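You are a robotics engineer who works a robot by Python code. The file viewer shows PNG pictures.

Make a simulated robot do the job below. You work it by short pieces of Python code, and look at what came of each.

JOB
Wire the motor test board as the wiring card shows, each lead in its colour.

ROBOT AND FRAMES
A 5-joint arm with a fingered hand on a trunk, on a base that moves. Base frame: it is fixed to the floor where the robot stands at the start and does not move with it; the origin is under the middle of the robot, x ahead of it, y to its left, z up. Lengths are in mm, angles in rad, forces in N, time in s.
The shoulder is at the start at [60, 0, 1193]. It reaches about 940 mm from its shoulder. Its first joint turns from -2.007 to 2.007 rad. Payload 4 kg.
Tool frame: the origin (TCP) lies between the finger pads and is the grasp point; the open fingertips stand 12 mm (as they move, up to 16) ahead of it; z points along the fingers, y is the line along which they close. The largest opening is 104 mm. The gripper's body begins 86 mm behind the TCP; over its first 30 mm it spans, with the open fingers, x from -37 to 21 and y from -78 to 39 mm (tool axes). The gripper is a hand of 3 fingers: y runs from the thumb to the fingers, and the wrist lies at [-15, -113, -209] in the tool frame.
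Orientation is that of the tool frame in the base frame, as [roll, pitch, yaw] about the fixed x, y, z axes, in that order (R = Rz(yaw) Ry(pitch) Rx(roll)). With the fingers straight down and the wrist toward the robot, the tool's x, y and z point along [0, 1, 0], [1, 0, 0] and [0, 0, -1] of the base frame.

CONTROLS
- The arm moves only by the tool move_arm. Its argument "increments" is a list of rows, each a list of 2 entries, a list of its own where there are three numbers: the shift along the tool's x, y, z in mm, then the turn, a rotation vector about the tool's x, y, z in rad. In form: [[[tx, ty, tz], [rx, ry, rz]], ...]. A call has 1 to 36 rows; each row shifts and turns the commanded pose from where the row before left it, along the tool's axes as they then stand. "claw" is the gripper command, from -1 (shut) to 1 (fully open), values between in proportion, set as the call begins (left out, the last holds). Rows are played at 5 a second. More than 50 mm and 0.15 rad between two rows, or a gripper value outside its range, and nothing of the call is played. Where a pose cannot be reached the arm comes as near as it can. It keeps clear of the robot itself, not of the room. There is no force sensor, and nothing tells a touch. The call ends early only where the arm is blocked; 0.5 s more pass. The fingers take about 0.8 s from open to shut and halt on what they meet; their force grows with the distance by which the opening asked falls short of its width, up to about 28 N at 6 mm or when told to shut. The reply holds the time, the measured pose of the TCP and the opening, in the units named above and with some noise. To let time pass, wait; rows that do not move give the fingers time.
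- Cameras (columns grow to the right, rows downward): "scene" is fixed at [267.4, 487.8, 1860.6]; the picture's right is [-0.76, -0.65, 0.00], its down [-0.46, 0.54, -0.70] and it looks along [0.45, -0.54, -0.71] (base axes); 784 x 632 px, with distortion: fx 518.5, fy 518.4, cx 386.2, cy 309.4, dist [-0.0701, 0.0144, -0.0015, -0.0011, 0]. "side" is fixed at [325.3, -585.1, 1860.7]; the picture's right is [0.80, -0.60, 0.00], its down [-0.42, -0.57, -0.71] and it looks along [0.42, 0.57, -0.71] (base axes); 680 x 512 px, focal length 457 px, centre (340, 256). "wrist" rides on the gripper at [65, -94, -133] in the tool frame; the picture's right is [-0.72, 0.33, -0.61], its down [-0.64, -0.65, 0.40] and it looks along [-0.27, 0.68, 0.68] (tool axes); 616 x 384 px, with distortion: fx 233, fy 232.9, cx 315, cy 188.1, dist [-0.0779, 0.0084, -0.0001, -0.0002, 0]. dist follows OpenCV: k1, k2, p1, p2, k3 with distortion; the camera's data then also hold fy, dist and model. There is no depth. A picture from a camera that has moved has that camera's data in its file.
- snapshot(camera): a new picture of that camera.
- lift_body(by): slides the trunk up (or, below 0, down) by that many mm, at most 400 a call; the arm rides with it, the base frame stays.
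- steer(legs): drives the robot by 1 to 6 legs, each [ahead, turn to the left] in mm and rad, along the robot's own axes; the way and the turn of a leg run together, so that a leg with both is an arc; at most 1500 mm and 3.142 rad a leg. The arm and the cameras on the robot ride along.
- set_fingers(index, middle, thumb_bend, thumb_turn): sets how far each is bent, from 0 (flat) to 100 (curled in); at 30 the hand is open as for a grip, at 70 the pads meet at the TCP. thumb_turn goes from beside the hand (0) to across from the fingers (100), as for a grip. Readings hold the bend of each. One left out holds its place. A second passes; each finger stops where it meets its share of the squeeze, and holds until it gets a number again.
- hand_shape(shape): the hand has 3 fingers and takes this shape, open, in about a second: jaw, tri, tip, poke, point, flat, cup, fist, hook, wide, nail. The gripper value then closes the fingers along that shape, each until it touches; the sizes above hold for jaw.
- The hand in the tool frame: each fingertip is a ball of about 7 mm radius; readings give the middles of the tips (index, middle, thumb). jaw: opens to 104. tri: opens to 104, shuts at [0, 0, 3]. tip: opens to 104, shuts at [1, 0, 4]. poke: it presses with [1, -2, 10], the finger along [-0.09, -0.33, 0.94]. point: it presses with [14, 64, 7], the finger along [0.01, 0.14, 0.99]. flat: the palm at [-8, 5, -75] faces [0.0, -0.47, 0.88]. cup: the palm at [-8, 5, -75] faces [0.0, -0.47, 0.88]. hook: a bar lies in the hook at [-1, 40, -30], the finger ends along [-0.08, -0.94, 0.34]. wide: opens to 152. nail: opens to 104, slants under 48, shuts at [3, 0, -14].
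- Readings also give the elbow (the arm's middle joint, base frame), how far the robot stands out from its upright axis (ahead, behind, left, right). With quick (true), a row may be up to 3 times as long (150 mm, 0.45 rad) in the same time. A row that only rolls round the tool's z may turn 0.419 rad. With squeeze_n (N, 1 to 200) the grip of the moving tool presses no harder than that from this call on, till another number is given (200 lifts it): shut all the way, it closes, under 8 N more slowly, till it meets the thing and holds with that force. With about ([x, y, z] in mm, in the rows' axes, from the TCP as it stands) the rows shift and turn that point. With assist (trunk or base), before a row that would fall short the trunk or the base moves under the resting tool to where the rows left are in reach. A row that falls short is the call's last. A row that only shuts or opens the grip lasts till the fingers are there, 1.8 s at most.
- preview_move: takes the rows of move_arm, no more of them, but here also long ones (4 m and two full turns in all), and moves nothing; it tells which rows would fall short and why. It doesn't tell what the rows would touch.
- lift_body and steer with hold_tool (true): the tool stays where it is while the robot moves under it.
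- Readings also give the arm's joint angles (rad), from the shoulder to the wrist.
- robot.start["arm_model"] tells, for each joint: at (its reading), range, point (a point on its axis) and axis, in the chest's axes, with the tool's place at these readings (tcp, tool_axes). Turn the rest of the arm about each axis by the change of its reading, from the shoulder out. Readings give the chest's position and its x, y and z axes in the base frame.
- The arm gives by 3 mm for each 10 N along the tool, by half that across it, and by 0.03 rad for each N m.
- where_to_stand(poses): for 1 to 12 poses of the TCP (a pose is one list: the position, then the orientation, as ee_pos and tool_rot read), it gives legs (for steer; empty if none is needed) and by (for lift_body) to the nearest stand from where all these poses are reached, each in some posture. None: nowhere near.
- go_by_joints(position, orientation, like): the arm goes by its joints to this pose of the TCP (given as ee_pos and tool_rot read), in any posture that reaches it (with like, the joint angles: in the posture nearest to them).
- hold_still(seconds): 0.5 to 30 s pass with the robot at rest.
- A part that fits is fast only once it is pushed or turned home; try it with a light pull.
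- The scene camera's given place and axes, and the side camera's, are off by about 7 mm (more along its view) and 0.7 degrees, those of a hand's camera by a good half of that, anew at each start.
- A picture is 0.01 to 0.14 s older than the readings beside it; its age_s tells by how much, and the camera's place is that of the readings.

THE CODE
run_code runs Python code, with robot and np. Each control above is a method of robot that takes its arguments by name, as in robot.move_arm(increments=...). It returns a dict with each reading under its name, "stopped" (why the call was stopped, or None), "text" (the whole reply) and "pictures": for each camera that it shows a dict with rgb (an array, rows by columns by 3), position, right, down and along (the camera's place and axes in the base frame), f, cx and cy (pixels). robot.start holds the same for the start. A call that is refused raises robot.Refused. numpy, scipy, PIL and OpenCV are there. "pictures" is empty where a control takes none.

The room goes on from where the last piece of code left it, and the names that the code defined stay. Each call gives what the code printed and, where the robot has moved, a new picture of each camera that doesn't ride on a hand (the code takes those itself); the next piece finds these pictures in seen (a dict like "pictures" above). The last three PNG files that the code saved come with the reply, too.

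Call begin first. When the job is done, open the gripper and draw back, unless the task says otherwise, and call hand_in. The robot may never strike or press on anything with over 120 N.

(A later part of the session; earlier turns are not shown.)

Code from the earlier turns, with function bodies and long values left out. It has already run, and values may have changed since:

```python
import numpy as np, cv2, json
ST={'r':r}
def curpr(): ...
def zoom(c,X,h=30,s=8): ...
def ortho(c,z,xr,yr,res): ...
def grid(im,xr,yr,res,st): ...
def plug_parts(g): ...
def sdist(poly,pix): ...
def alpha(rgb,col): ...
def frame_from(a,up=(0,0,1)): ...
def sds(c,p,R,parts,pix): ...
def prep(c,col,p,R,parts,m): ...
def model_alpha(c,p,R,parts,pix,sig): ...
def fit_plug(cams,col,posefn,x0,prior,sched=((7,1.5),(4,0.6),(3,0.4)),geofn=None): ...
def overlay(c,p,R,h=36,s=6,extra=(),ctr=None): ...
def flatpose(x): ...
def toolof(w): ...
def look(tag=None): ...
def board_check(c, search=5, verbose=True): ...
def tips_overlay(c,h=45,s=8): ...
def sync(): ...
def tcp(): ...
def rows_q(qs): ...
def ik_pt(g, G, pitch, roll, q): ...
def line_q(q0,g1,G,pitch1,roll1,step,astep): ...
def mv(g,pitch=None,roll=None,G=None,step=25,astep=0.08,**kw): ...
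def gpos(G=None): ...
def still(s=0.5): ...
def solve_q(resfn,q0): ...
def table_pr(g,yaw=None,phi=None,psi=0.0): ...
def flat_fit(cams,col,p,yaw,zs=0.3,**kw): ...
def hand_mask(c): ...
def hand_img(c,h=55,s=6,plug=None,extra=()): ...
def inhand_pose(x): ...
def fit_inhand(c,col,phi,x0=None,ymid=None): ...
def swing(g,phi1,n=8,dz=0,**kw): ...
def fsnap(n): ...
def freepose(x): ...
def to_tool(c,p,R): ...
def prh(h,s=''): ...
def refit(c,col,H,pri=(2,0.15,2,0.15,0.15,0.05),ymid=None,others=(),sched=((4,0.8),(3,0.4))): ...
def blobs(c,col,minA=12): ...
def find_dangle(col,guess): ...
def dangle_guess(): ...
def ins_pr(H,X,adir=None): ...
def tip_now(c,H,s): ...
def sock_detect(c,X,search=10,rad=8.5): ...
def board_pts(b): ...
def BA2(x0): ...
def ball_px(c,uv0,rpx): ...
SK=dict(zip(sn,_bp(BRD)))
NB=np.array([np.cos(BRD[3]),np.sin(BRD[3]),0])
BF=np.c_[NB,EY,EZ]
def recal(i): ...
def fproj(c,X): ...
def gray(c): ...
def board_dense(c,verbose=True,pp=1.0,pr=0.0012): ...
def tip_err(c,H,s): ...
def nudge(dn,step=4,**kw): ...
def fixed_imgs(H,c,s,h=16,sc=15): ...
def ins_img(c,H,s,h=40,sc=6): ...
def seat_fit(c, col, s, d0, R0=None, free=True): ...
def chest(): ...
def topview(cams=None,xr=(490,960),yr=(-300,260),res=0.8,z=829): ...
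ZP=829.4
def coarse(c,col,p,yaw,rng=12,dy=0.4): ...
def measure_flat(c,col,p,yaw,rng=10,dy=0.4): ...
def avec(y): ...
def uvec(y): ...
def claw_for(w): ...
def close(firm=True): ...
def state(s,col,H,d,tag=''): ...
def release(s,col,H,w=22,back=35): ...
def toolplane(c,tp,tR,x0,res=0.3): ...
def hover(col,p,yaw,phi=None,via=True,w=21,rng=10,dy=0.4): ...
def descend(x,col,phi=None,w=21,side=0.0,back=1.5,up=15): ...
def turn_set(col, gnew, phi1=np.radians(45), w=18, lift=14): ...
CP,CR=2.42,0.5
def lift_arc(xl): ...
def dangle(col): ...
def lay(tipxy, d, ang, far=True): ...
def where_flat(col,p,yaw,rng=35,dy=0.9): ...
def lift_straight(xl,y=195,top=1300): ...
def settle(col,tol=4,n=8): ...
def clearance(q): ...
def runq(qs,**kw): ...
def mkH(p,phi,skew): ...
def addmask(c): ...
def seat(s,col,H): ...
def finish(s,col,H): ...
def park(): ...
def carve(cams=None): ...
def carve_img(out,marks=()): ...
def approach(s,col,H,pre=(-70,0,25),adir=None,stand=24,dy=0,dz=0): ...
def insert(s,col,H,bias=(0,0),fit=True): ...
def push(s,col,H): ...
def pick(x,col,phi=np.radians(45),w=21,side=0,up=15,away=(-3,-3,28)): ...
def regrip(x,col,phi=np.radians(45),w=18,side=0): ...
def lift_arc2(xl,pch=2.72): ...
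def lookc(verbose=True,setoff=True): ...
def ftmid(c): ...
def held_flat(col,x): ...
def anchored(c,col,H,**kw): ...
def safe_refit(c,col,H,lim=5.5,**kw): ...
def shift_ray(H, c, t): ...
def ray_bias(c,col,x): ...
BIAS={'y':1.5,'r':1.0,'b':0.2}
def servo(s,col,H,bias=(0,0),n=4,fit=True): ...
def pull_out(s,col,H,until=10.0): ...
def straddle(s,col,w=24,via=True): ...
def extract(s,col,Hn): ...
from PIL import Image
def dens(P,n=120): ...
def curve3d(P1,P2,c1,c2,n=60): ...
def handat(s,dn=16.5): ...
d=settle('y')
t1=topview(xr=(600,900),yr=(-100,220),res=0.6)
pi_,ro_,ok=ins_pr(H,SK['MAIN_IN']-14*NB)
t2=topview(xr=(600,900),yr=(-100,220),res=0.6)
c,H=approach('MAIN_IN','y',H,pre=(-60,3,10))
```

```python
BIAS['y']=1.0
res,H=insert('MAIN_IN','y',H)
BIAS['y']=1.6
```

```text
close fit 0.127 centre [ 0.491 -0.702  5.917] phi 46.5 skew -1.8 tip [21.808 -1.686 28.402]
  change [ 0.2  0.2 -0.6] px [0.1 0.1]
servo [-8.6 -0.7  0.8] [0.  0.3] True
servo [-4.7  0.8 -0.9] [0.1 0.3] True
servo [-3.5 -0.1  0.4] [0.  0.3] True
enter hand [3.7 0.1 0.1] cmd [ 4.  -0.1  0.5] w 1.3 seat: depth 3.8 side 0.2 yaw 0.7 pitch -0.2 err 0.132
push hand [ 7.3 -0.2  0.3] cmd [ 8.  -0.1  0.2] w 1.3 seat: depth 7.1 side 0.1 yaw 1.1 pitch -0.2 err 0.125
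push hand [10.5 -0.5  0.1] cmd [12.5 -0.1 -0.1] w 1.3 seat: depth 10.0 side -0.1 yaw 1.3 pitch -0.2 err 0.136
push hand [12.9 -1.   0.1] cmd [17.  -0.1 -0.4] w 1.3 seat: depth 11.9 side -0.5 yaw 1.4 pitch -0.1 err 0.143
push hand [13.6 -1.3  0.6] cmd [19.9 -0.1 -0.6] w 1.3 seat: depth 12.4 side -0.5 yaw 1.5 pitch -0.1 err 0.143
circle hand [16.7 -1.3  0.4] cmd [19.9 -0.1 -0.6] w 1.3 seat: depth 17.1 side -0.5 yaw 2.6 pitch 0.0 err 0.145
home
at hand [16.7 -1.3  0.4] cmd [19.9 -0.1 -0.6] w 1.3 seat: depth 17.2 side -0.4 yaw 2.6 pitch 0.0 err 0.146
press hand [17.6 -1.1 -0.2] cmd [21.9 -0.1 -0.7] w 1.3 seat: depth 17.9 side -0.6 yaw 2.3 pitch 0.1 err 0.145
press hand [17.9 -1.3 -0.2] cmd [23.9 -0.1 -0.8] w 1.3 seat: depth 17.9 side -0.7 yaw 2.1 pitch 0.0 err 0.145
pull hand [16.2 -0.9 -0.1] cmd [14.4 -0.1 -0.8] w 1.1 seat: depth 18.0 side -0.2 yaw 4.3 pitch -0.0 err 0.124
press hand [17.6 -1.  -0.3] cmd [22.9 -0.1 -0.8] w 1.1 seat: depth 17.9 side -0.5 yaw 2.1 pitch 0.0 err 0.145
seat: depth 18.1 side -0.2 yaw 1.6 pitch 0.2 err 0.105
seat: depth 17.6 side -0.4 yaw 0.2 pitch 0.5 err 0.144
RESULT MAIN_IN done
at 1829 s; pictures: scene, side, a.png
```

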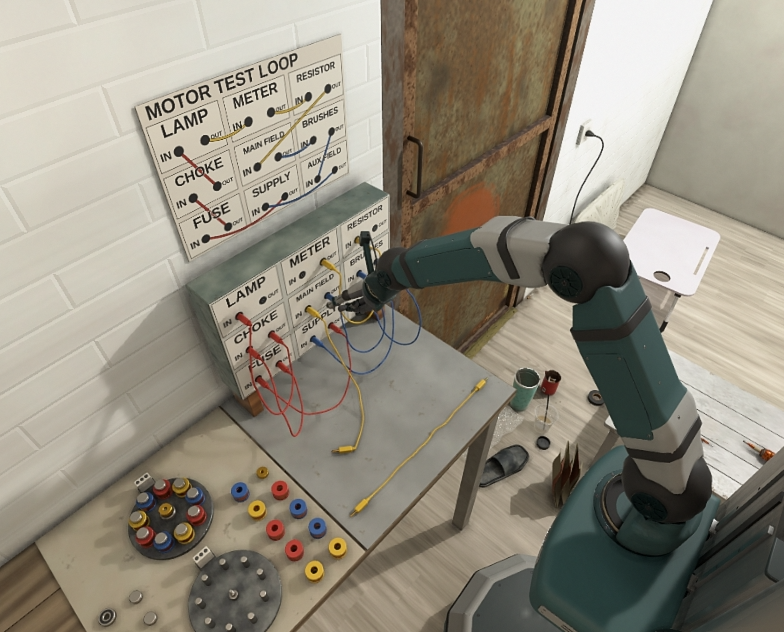

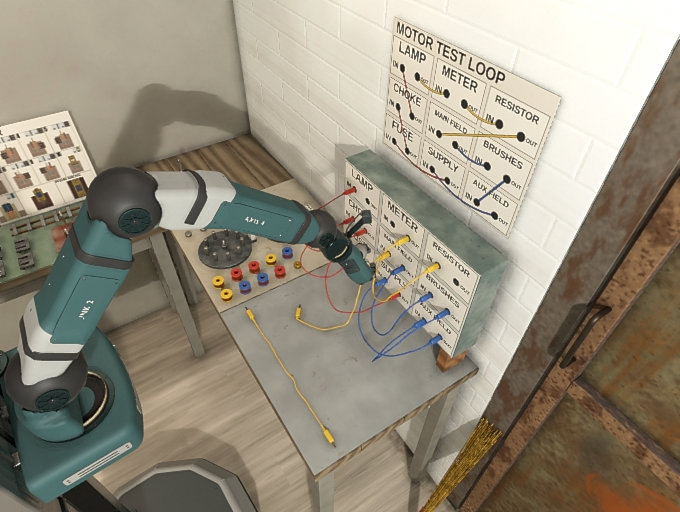

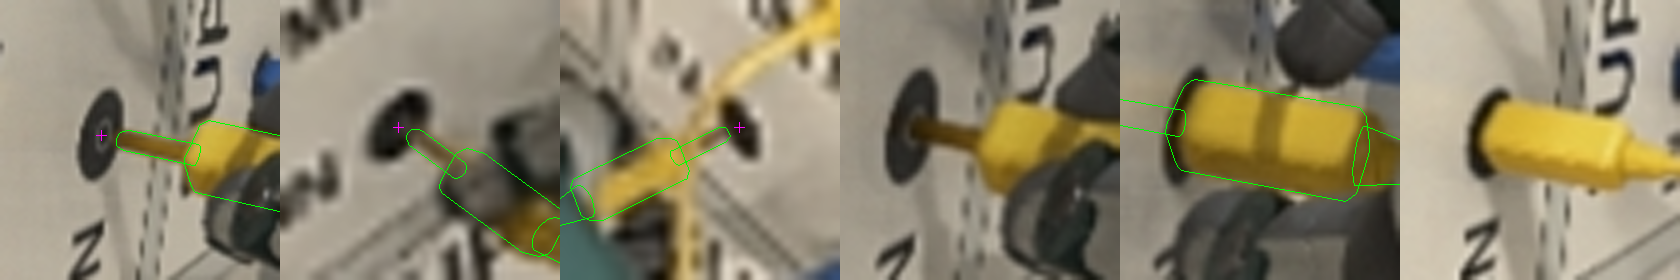

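```python
mv(gpos()+[-70,10,30]); mv((690,85,1000),2.2,1.05); still(0.5)
xB=where_flat('y',np.array([718,104,ZP]),np.radians(50),rng=15,dy=0.6)
x,c=hover('y',xB,xB[3],phi=np.radians(45),via=False)
Image.fromarray(c['rgb']).resize((1232,768)).save('h.png'); Image.fromarray(topview(xr=(600,900),yr=(-100,220),res=0.6)).save('t.png')
```

```text
scene [711. 108.] yaw 50 score 1.16
side [710. 105.] yaw 50 score 1.14
flat plug [713.357 108.933] yaw 47.3 score 1.27 err 0.090
fix True aligned phi 64.4 True hand yaw at 45: 54.3
at 1838 s; pictures: scene, side, h.png, t.png
```

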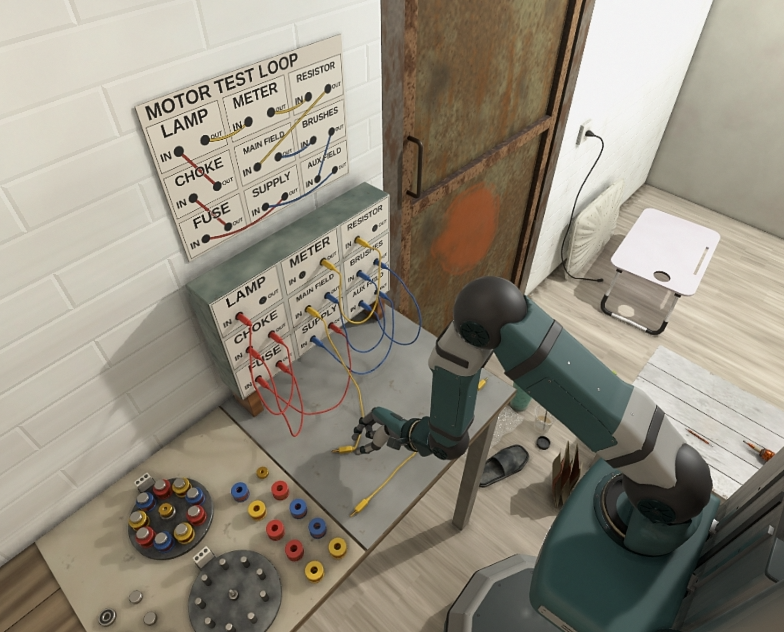

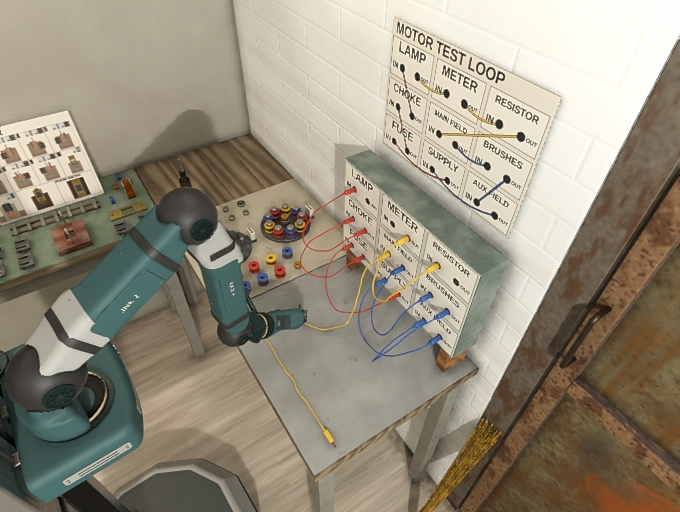

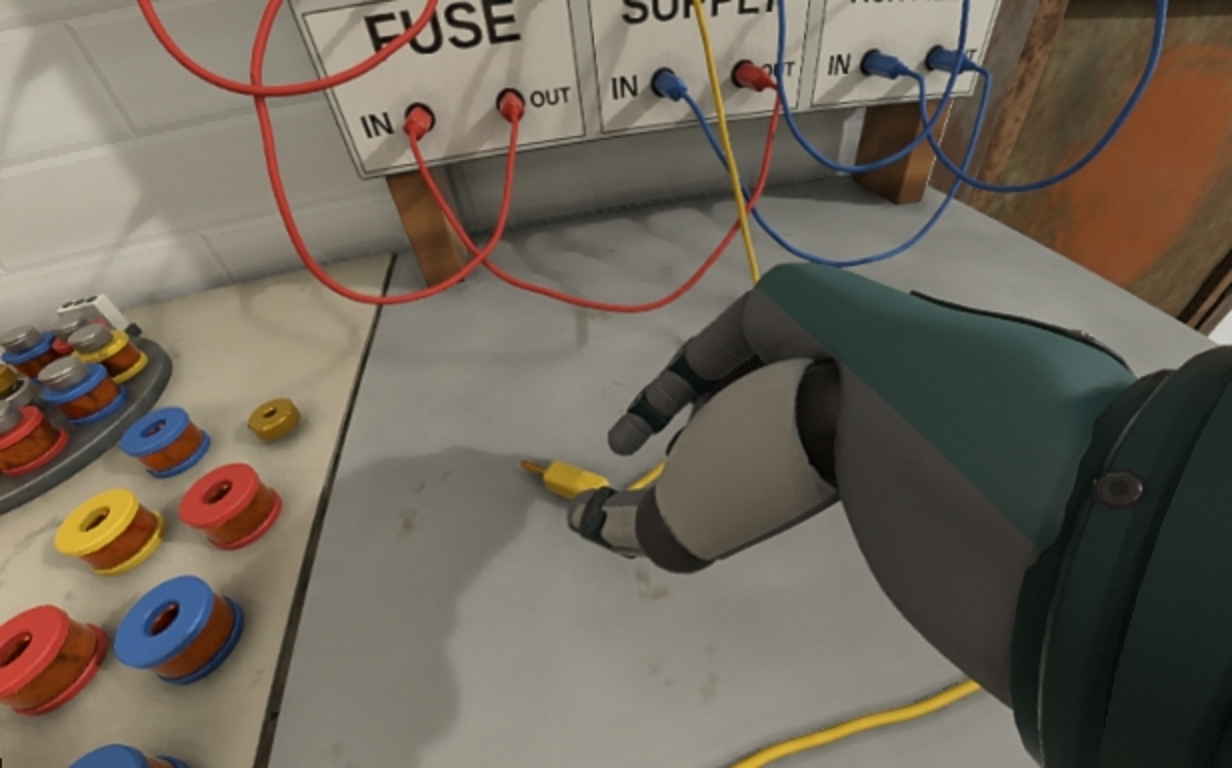

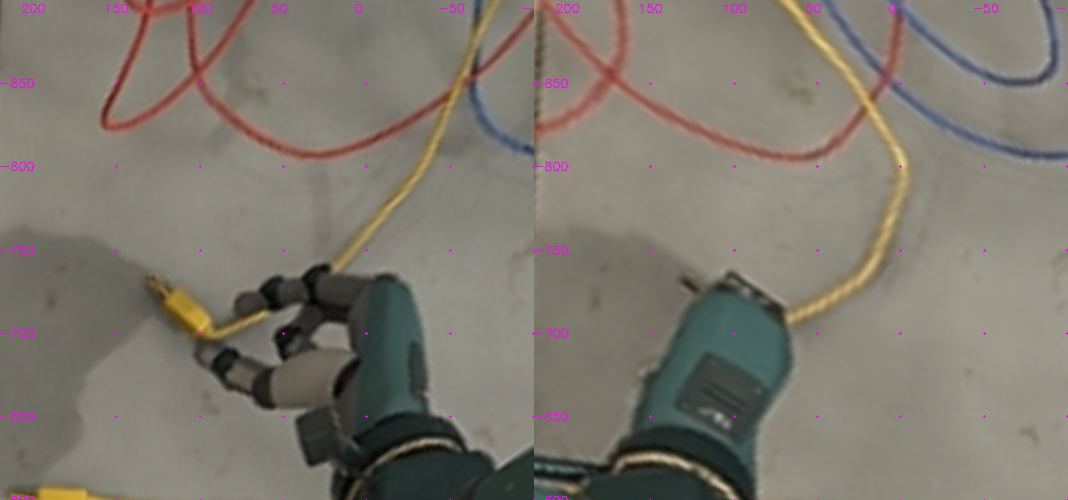

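```python
H,img=pick(x,'y',w=21); Image.fromarray(img).save('h.png')
```

```text
down: G [712.7 108.2 832.4] target [712.3 107.8 831.6] fix True tips [ 0.  16.6  3.3] [  1.1 -17.9   3.1] moved 0.9
  plug in tool (err 0.13) centre [-1.174 -0.29   6.175] phi 44.6 skew 5.5 tip [20.814  2.704 27.822]
closed: width 3.2 tips [0.8 8.7 3.6] [  0.9 -10.5   3.6]
held, flat fit (err 0.13) centre [-0.974 -0.312  5.791] phi 44.5 skew -0.6 tip [21.122 -0.63  27.532]
lifted 0.084 centre [-1.122 -0.322  7.156] phi 46.2 skew -0.5 tip [20.317 -0.61  29.546]
at 1847 s; pictures: scene, side, h.png
```

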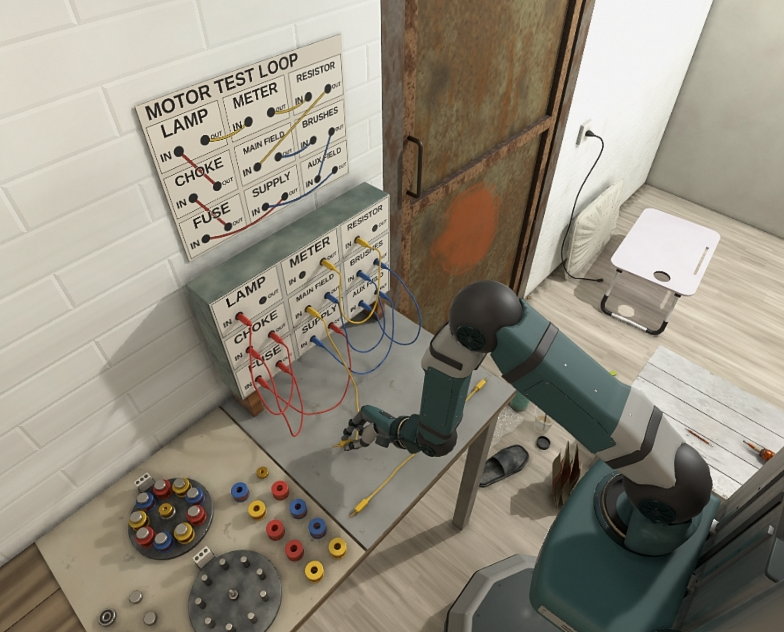

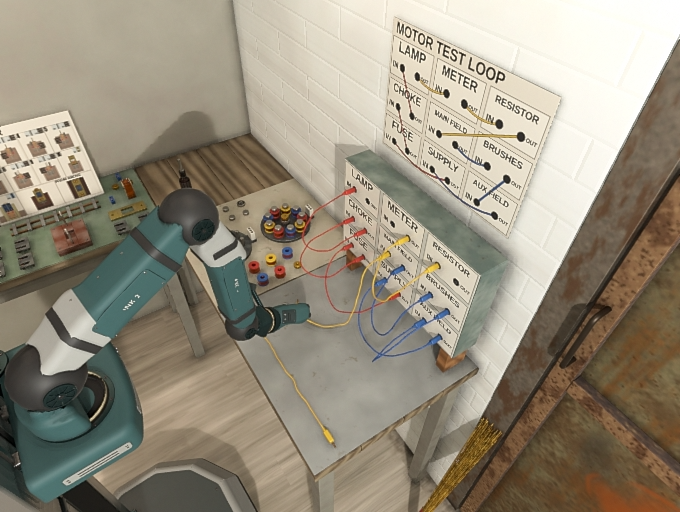

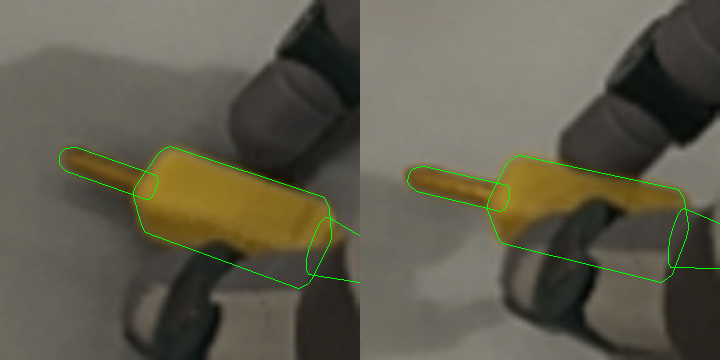

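```python
mv((708,103,930),step=12); mv((715,95,1050),step=15); mv((745,90,1150),step=15)
c,H=approach('LAMP_OUT','y',H,pre=(-75,0,25))
Image.fromarray(c['rgb']).resize((1232,768)).save('h.png')
```

```text
anchor: by width -0.2, by height -1.3
refit 0.121 centre [-0.084 -0.693  6.339] phi 47.0 skew 2.6 tip [21.051  0.739 28.972]
(array([-23.868,   0.325,  -1.722]), array([-0.948, -3.227])) True
at 1862 s; pictures: scene, side, f.png, h.png
```

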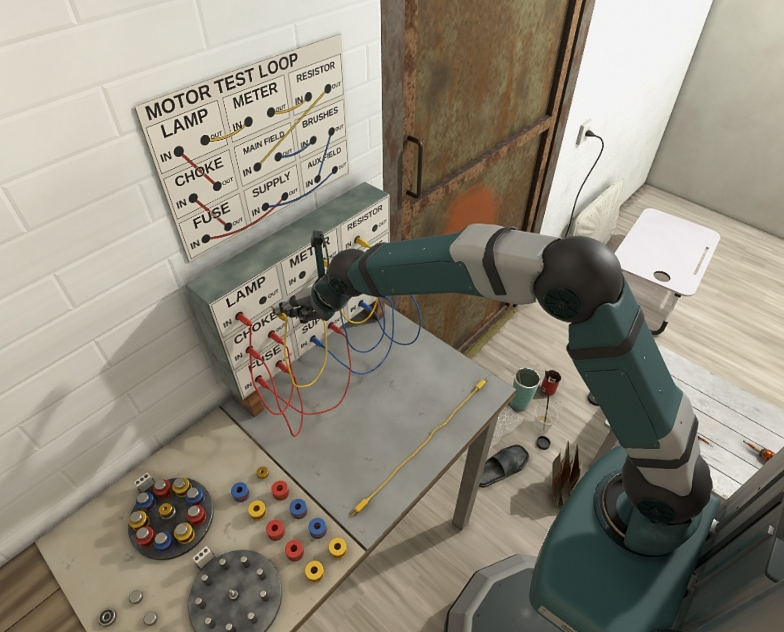

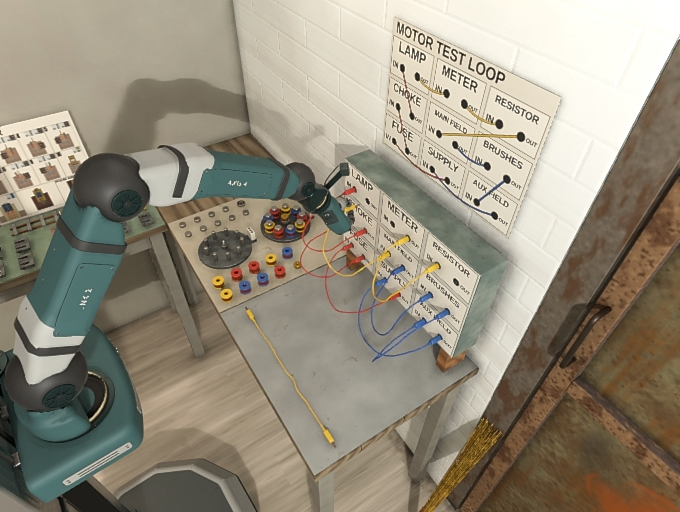

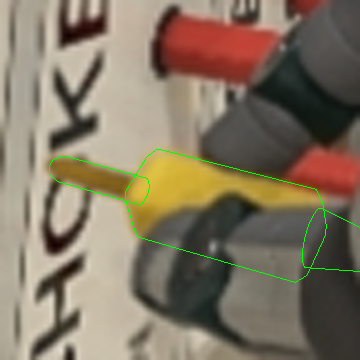

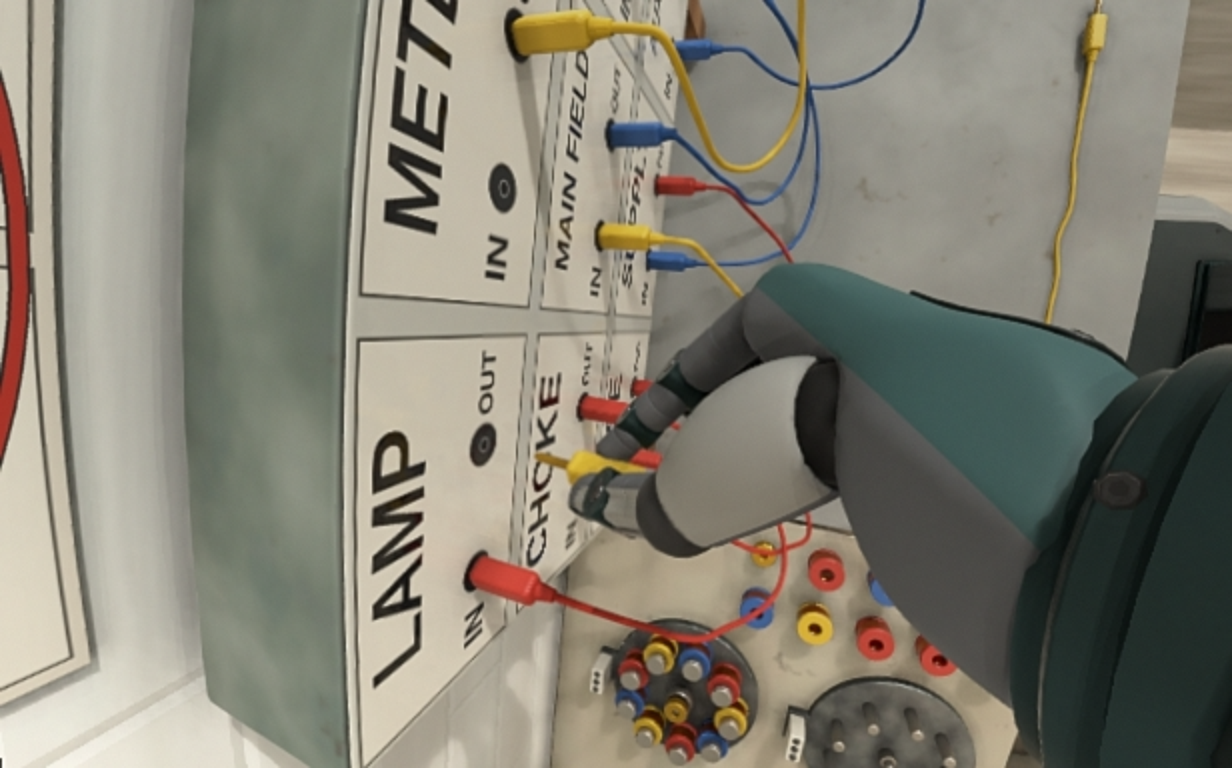

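```python
print(ST['r']['fingertips'])
res,H=insert('LAMP_OUT','y',H)
```

```text
[[2.5, 9.4, 4.9], [-9.1, -2.1, -59.1], [2.0, -11.2, 3.1]]
close fit 0.128 centre [ 0.352 -0.692  6.654] phi 48.7 skew 3.8 tip [20.766  1.37  29.892]
  change [ 0.5  0.3 -1. ] px [ 0.1 -0.1]
servo [-7.9  0.8 -0.1] [ 0.2 -0.5] True
servo [-5.7  0.1 -0.3] [ 0.2 -0.6] True
enter hand [ 5.2 -0.5  0.1] cmd [ 4.   0.  -0.2] w 4.3 seat: depth 4.7 side 0.1 yaw 1.3 pitch -0.2 err 0.133
push hand [ 8.7 -1.2  0.4] cmd [ 8.   0.  -0.5] w 3.4 seat: depth 7.8 side -0.1 yaw 3.0 pitch -0.1 err 0.117
push hand [11.2 -1.4 -0.2] cmd [12.5 -0.  -0.8] w 3.4 seat: depth 9.5 side -0.2 yaw 3.7 pitch -0.1 err 0.111
push hand [13.5 -1.6  0.1] cmd [17.  -0.  -1.1] w 3.4 seat: depth 11.0 side -0.5 yaw 3.5 pitch -0.2 err 0.149
push hand [17.7 -1.5  0.1] cmd [20.5 -0.1 -1.3] w 3.6 seat: depth 17.9 side -0.9 yaw 2.8 pitch -0.1 err 0.131
home
at hand [17.7 -1.4  0.1] cmd [20.5 -0.1 -1.3] w 3.6 seat: depth 17.9 side -0.8 yaw 2.9 pitch -0.1 err 0.134
press hand [18.2 -1.   0.1] cmd [22.5 -0.1 -1.4] w 3.8 seat: depth 18.3 side -0.9 yaw 1.5 pitch -0.0 err 0.139
press hand [18.6 -1.1  0.2] cmd [24.5 -0.1 -1.5] w 3.4 seat: depth 18.4 side -0.9 yaw 1.2 pitch -0.0 err 0.135
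pull hand [17.1 -0.9  0.1] cmd [15.1 -0.  -1.5] w 3.6 seat: depth 18.6 side -0.7 yaw 1.9 pitch 0.0 err 0.151
press hand [18.7 -0.9  0.4] cmd [23.5 -0.1 -1.5] w 3.6 seat: depth 18.5 side -0.9 yaw 1.1 pitch -0.1 err 0.144
seat: depth 18.2 side -0.8 yaw 0.5 pitch 0.2 err 0.099
seat: depth 17.4 side -0.4 yaw 0.2 pitch 0.9 err 0.158
RESULT LAMP_OUT done
at 1887 s; pictures: scene, side, a.png
```

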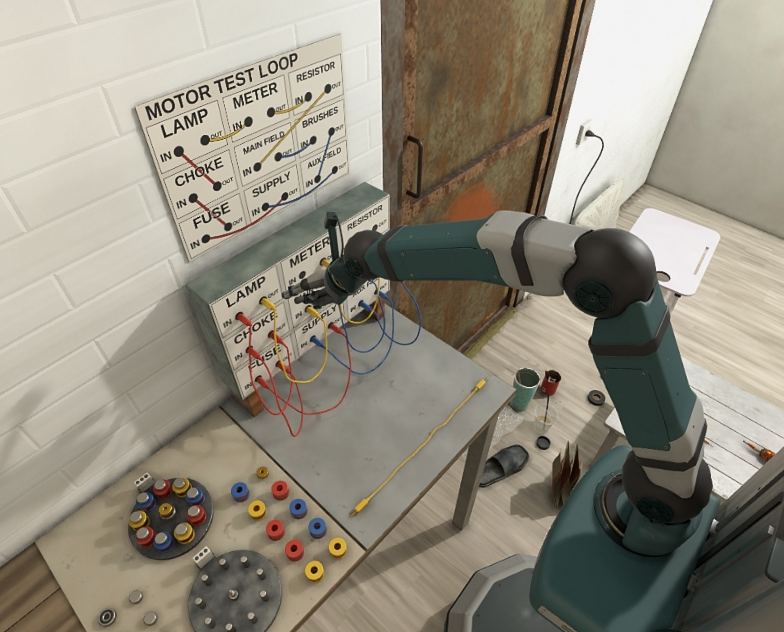

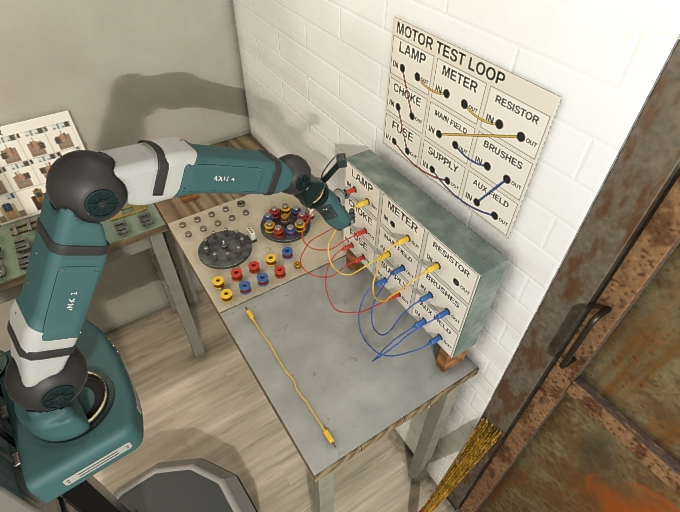

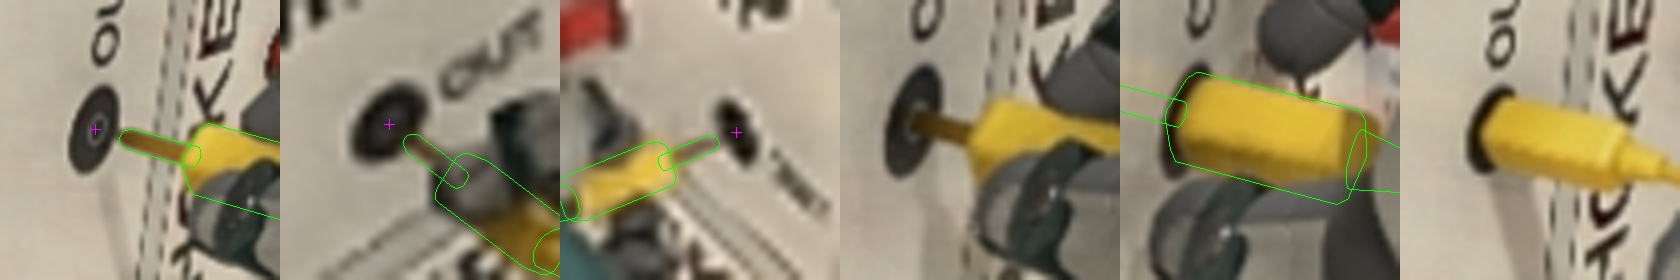

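```python
mv(gpos()+[-80,0,10],step=15)
p,R,q=handat('MAIN_IN')
mv(SK['MAIN_IN']+BF@np.array([-150,10,70.]),q[1:4].sum(),q[4],step=15,claw=claw_for(24))
Hn,img=straddle('MAIN_IN','y'); Image.fromarray(img).save('a.png')
c=lookc(False,setoff=False); Image.fromarray(c['rgb']).resize((1232,768)).save('h.png')
```

```text
straddle (array([16.046, -0.242, -0.08 ]), array([-0.391, -0.198])) [[0.1, 19.0, 4.2], [-7.7, -4.2, -46.6], [-0.4, -19.8, 3.6]]
seat: depth 18.3 side -0.3 yaw 0.8 pitch 0.2 err 0.111
roll 3.6941716126842876
at 1899 s; pictures: scene, side, a.png, h.png
```

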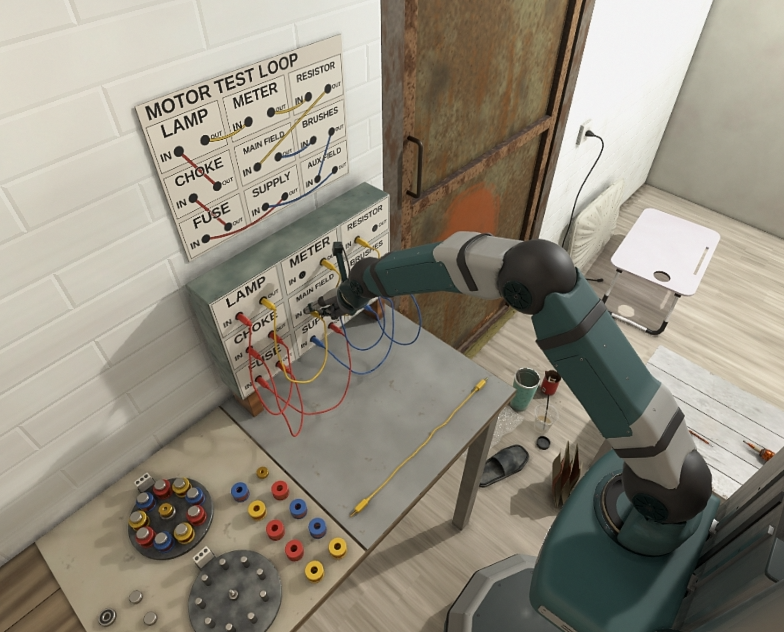

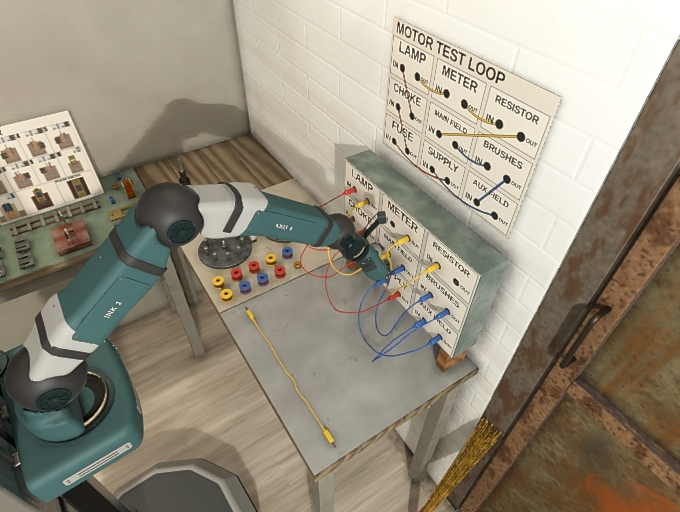

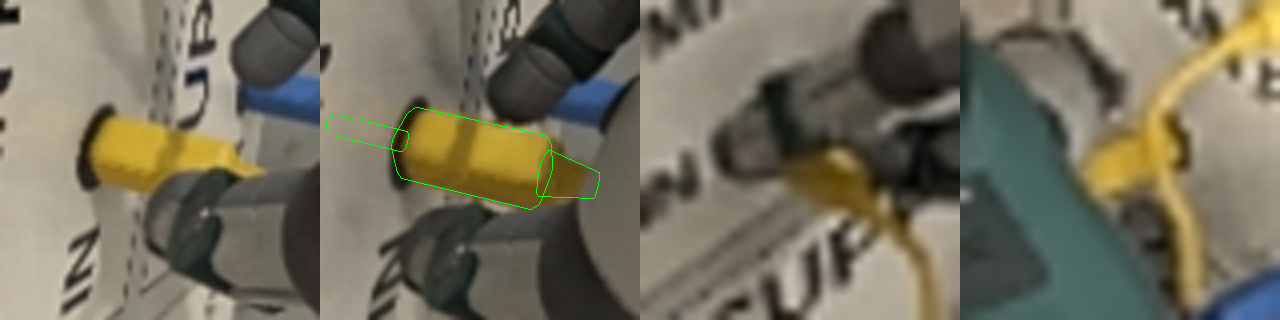

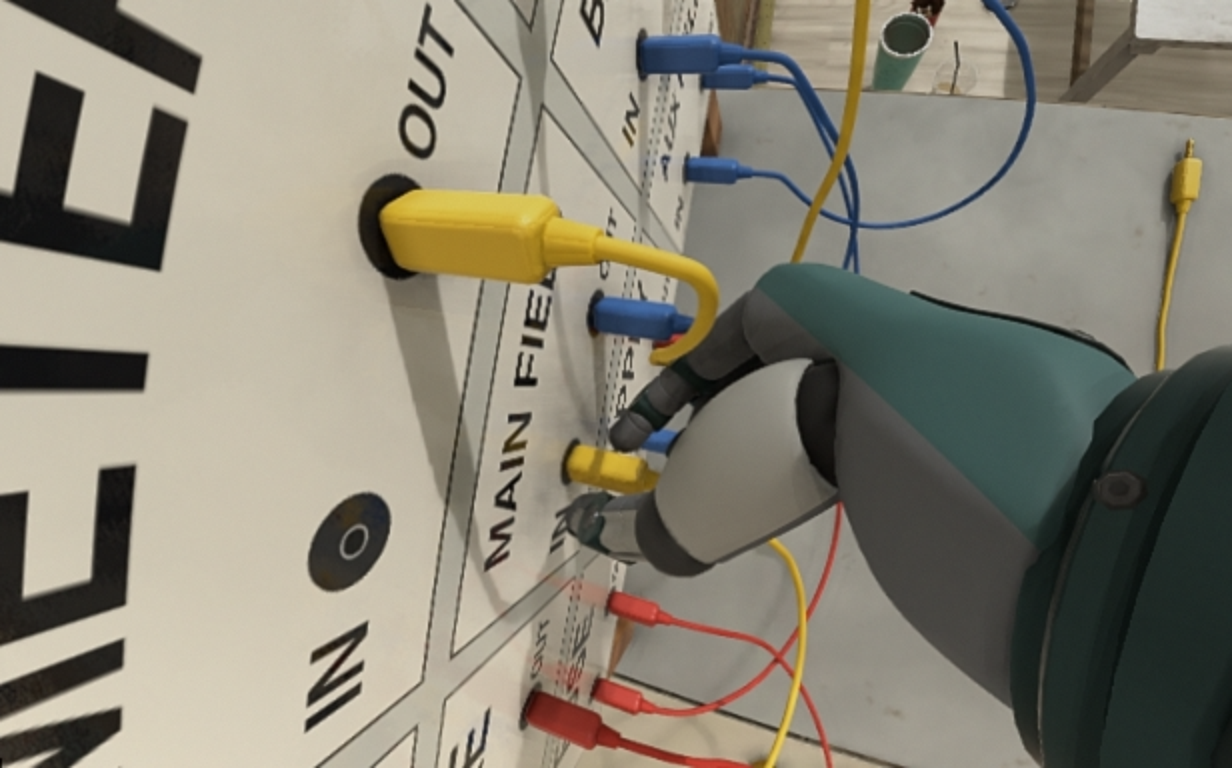

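```python
H,c=extract('MAIN_IN','y',Hn)
mv(gpos()+[-65,10,10],step=10); mv(gpos()+[0,0,95],step=12)
c,H=approach('METER_IN','y',H,pre=(-60,8,12))
Image.fromarray(c['rgb']).resize((1232,768)).save('h.png')
```

```text
closed: width 0.1 tips [1.2 8.7 4.7] [ -0.3 -10.    2.8]
gripped in the socket centre [ 0.872 -0.181  5.55 ] phi 44.0 skew -0.0 tip [23.172 -0.181 27.084]
at hand [16.5 -0.2 -0.2] cmd [16.5  0.6  0.2] w 0.1 seat: depth 18.2 side -0.0 yaw 3.6 pitch -0.0 err 0.109
pull hand [15.8 -0.  -0.5] cmd [13.5  0.6  0.5] w 0.1 seat: depth 18.1 side -0.0 yaw 3.2 pitch -0.1 err 0.107
pull hand [14.9  0.3 -0.3] cmd [11.3  0.6  0.6] w 0.1 seat: depth 17.8 side 0.3 yaw 3.4 pitch 0.0 err 0.114
pull hand [13.   0.3 -0.4] cmd [9.1 0.6 0.7] w 0.1 seat: depth 14.8 side 0.3 yaw 2.9 pitch -0.1 err 0.101
pull hand [ 8.5  0.  -0.6] cmd [6.9 0.6 0.8] w 0.1 seat: depth 8.8 side 0.1 yaw 2.1 pitch -0.2 err 0.114
  lateral at exit [ 8.456  0.01  -0.542]
  anchor: by width 0.7, by height 0.9
refit 0.117 centre [1.42  0.251 5.435] phi 48.0 skew 0.4 tip [22.147  0.474 28.485]
  fit puts the tip at [-16.011   0.926  -1.162] socket-based [-16.247   0.119   0.492]
  anchor: by width -0.1, by height 0.1
refit 0.124 centre [1.289 0.257 5.387] phi 47.0 skew -0.5 tip [22.45  -0.019 28.04 ]
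(array([-23.899,   1.05 ,   0.515]), array([-0.318,  1.333])) True
at 1918 s; pictures: scene, side, f.png, h.png
```

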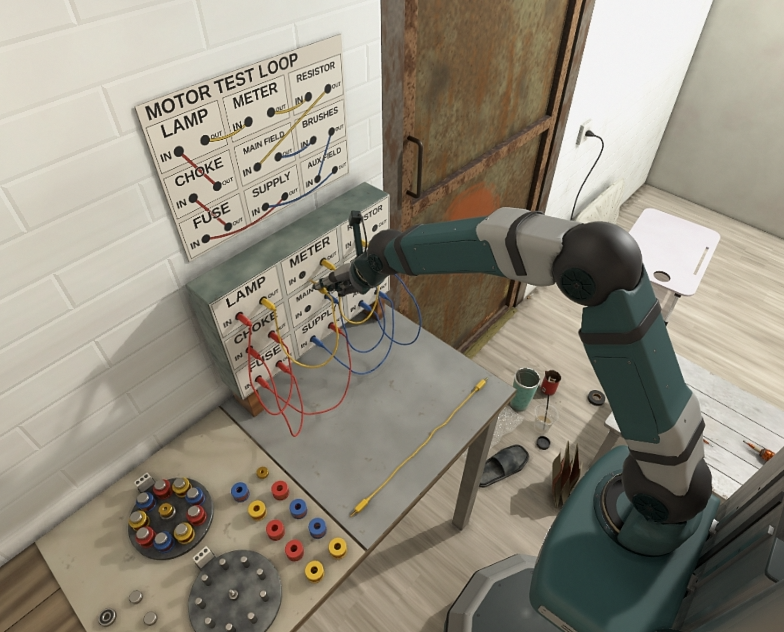

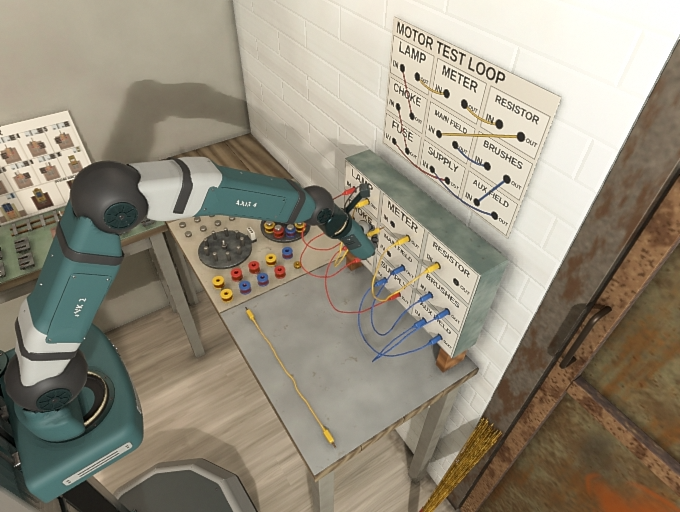

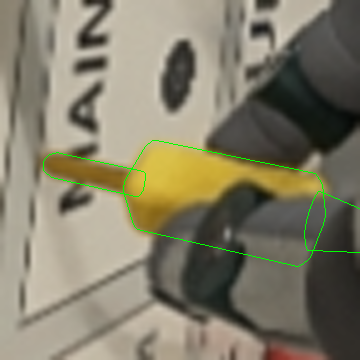

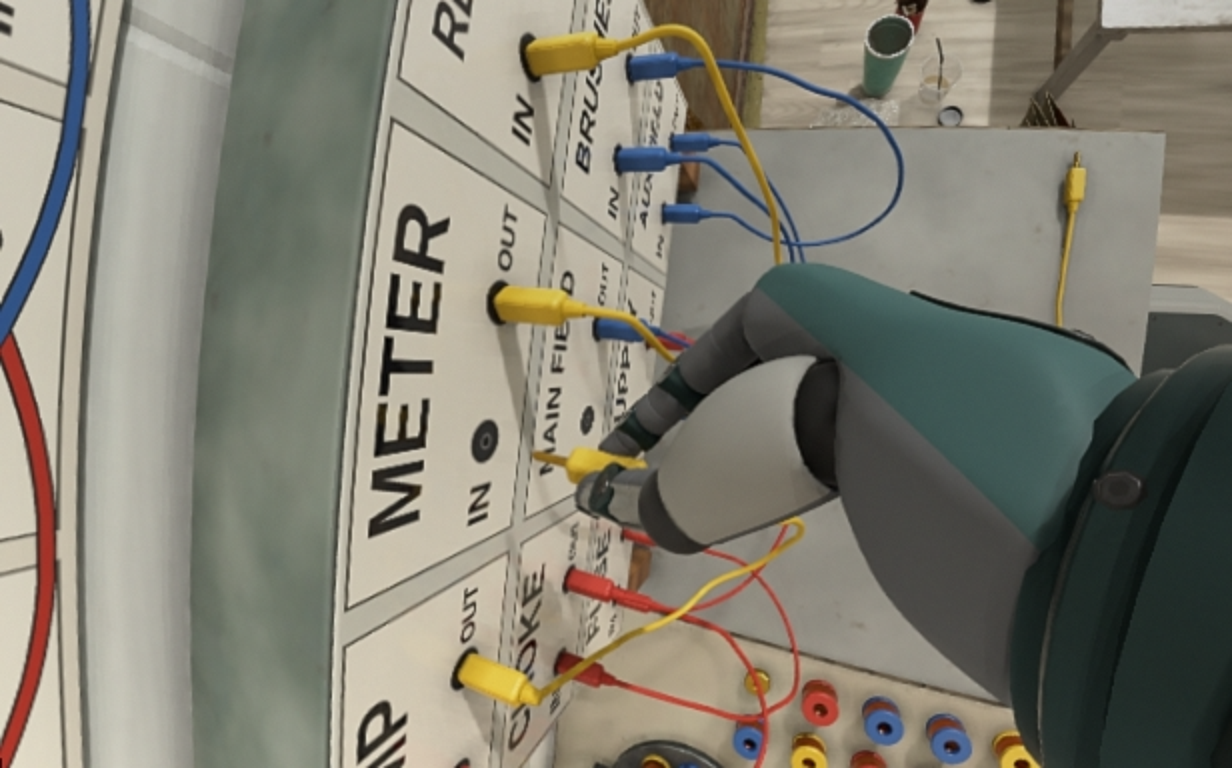

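```python
BIAS['y']=1.2
res,H=insert('METER_IN','y',H)
BIAS['y']=1.6
```

```text
close fit 0.118 centre [1.452 0.26  5.621] phi 48.3 skew 0.2 tip [22.059  0.378 28.781]
  change [ 0.3  0.3 -0.8] px [0.2 0.2]
servo [-8.6 -1.   0.2] [-0.2 -0. ] True
servo [-5.7 -0.  -0.2] [-0.2 -0. ] True
enter hand [ 4.3  0.6 -0.6] cmd [ 4.   0.1 -0.2] w 0.1 seat: depth 4.2 side 0.2 yaw -0.2 pitch -0.1 err 0.122
push hand [ 8.2 -0.1 -0.4] cmd [ 8.   0.1 -0.5] w 0.1 seat: depth 8.0 side 0.0 yaw 0.4 pitch -0.2 err 0.134
push hand [10.7 -0.4 -0.4] cmd [12.5  0.1 -0.8] w 0.2 seat: depth 10.2 side -0.0 yaw 0.9 pitch -0.2 err 0.128
push hand [14.5 -0.5 -0.1] cmd [17.   0.1 -1.2] w 0.1 seat: depth 14.9 side 0.0 yaw 1.5 pitch -0.1 err 0.138
push hand [16.9 -0.6 -0.1] cmd [21.5  0.1 -1.5] w 0.1 seat: depth 18.7 side -0.1 yaw 2.4 pitch -0.0 err 0.135
home
at hand [16.9 -0.6 -0.1] cmd [21.5  0.1 -1.5] w 0.1 seat: depth 18.8 side -0.1 yaw 2.3 pitch -0.0 err 0.131
pull hand [14.9  0.3 -0.1] cmd [13.4  0.1 -1.5] w 0.1 seat: depth 18.9 side 0.2 yaw 1.9 pitch 0.2 err 0.112
press hand [16.1  0.  -0.2] cmd [20.5  0.1 -1.5] w 0.1 seat: depth 18.8 side 0.2 yaw 2.2 pitch 0.0 err 0.126
seat: depth 18.6 side 0.0 yaw 0.8 pitch 0.2 err 0.138
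seat: depth 17.6 side -0.0 yaw -1.0 pitch 0.8 err 0.151
RESULT METER_IN done
at 1939 s; pictures: scene, side, a.png
```

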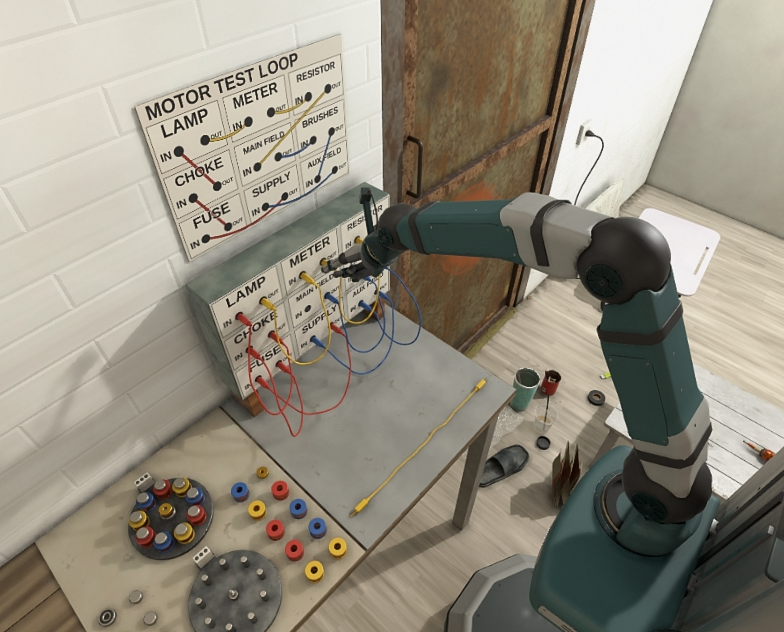

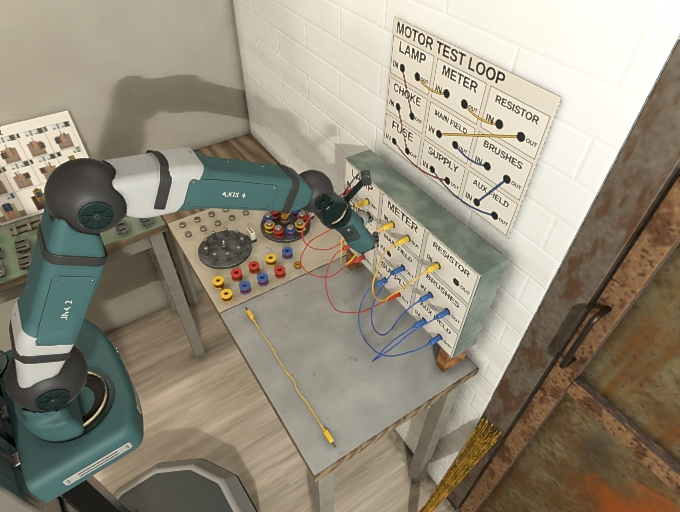

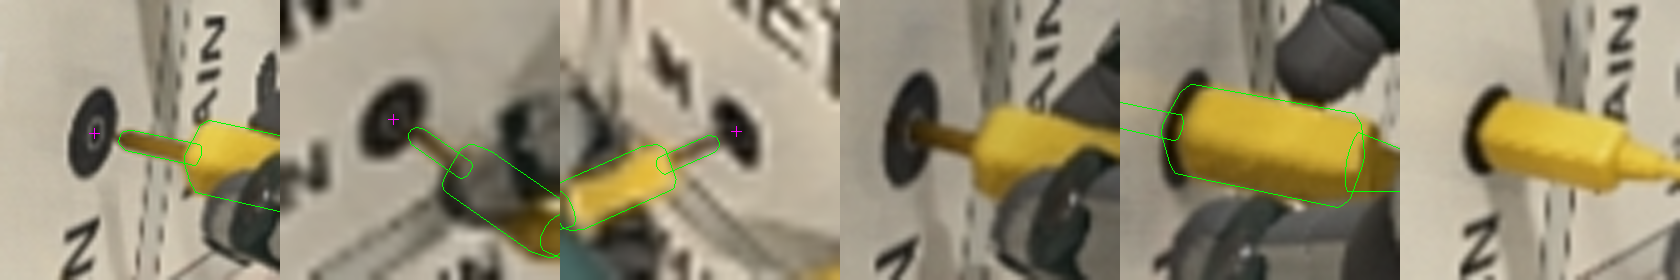

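```python
mv(gpos()+[-70,0,30]); mv((650,60,1080),2.3,0.8); still(1)
sc=fsnap('scene'); sd=fsnap('side'); c=lookc(False)
i1,o1=zoom(sc,SK['METER_IN']+[-60,0,-80],110,4); i2,o2=zoom(sd,SK['METER_IN']+[-60,0,-80],110,4)
print(o1,o2)
Image.fromarray(np.hstack([i1,i2])).save('z.png'); Image.fromarray(c['rgb']).resize((1232,768)).save('h.png')
```

```text
[216 204] [261 148]
at 1946 s; pictures: scene, side, z.png, h.png
```

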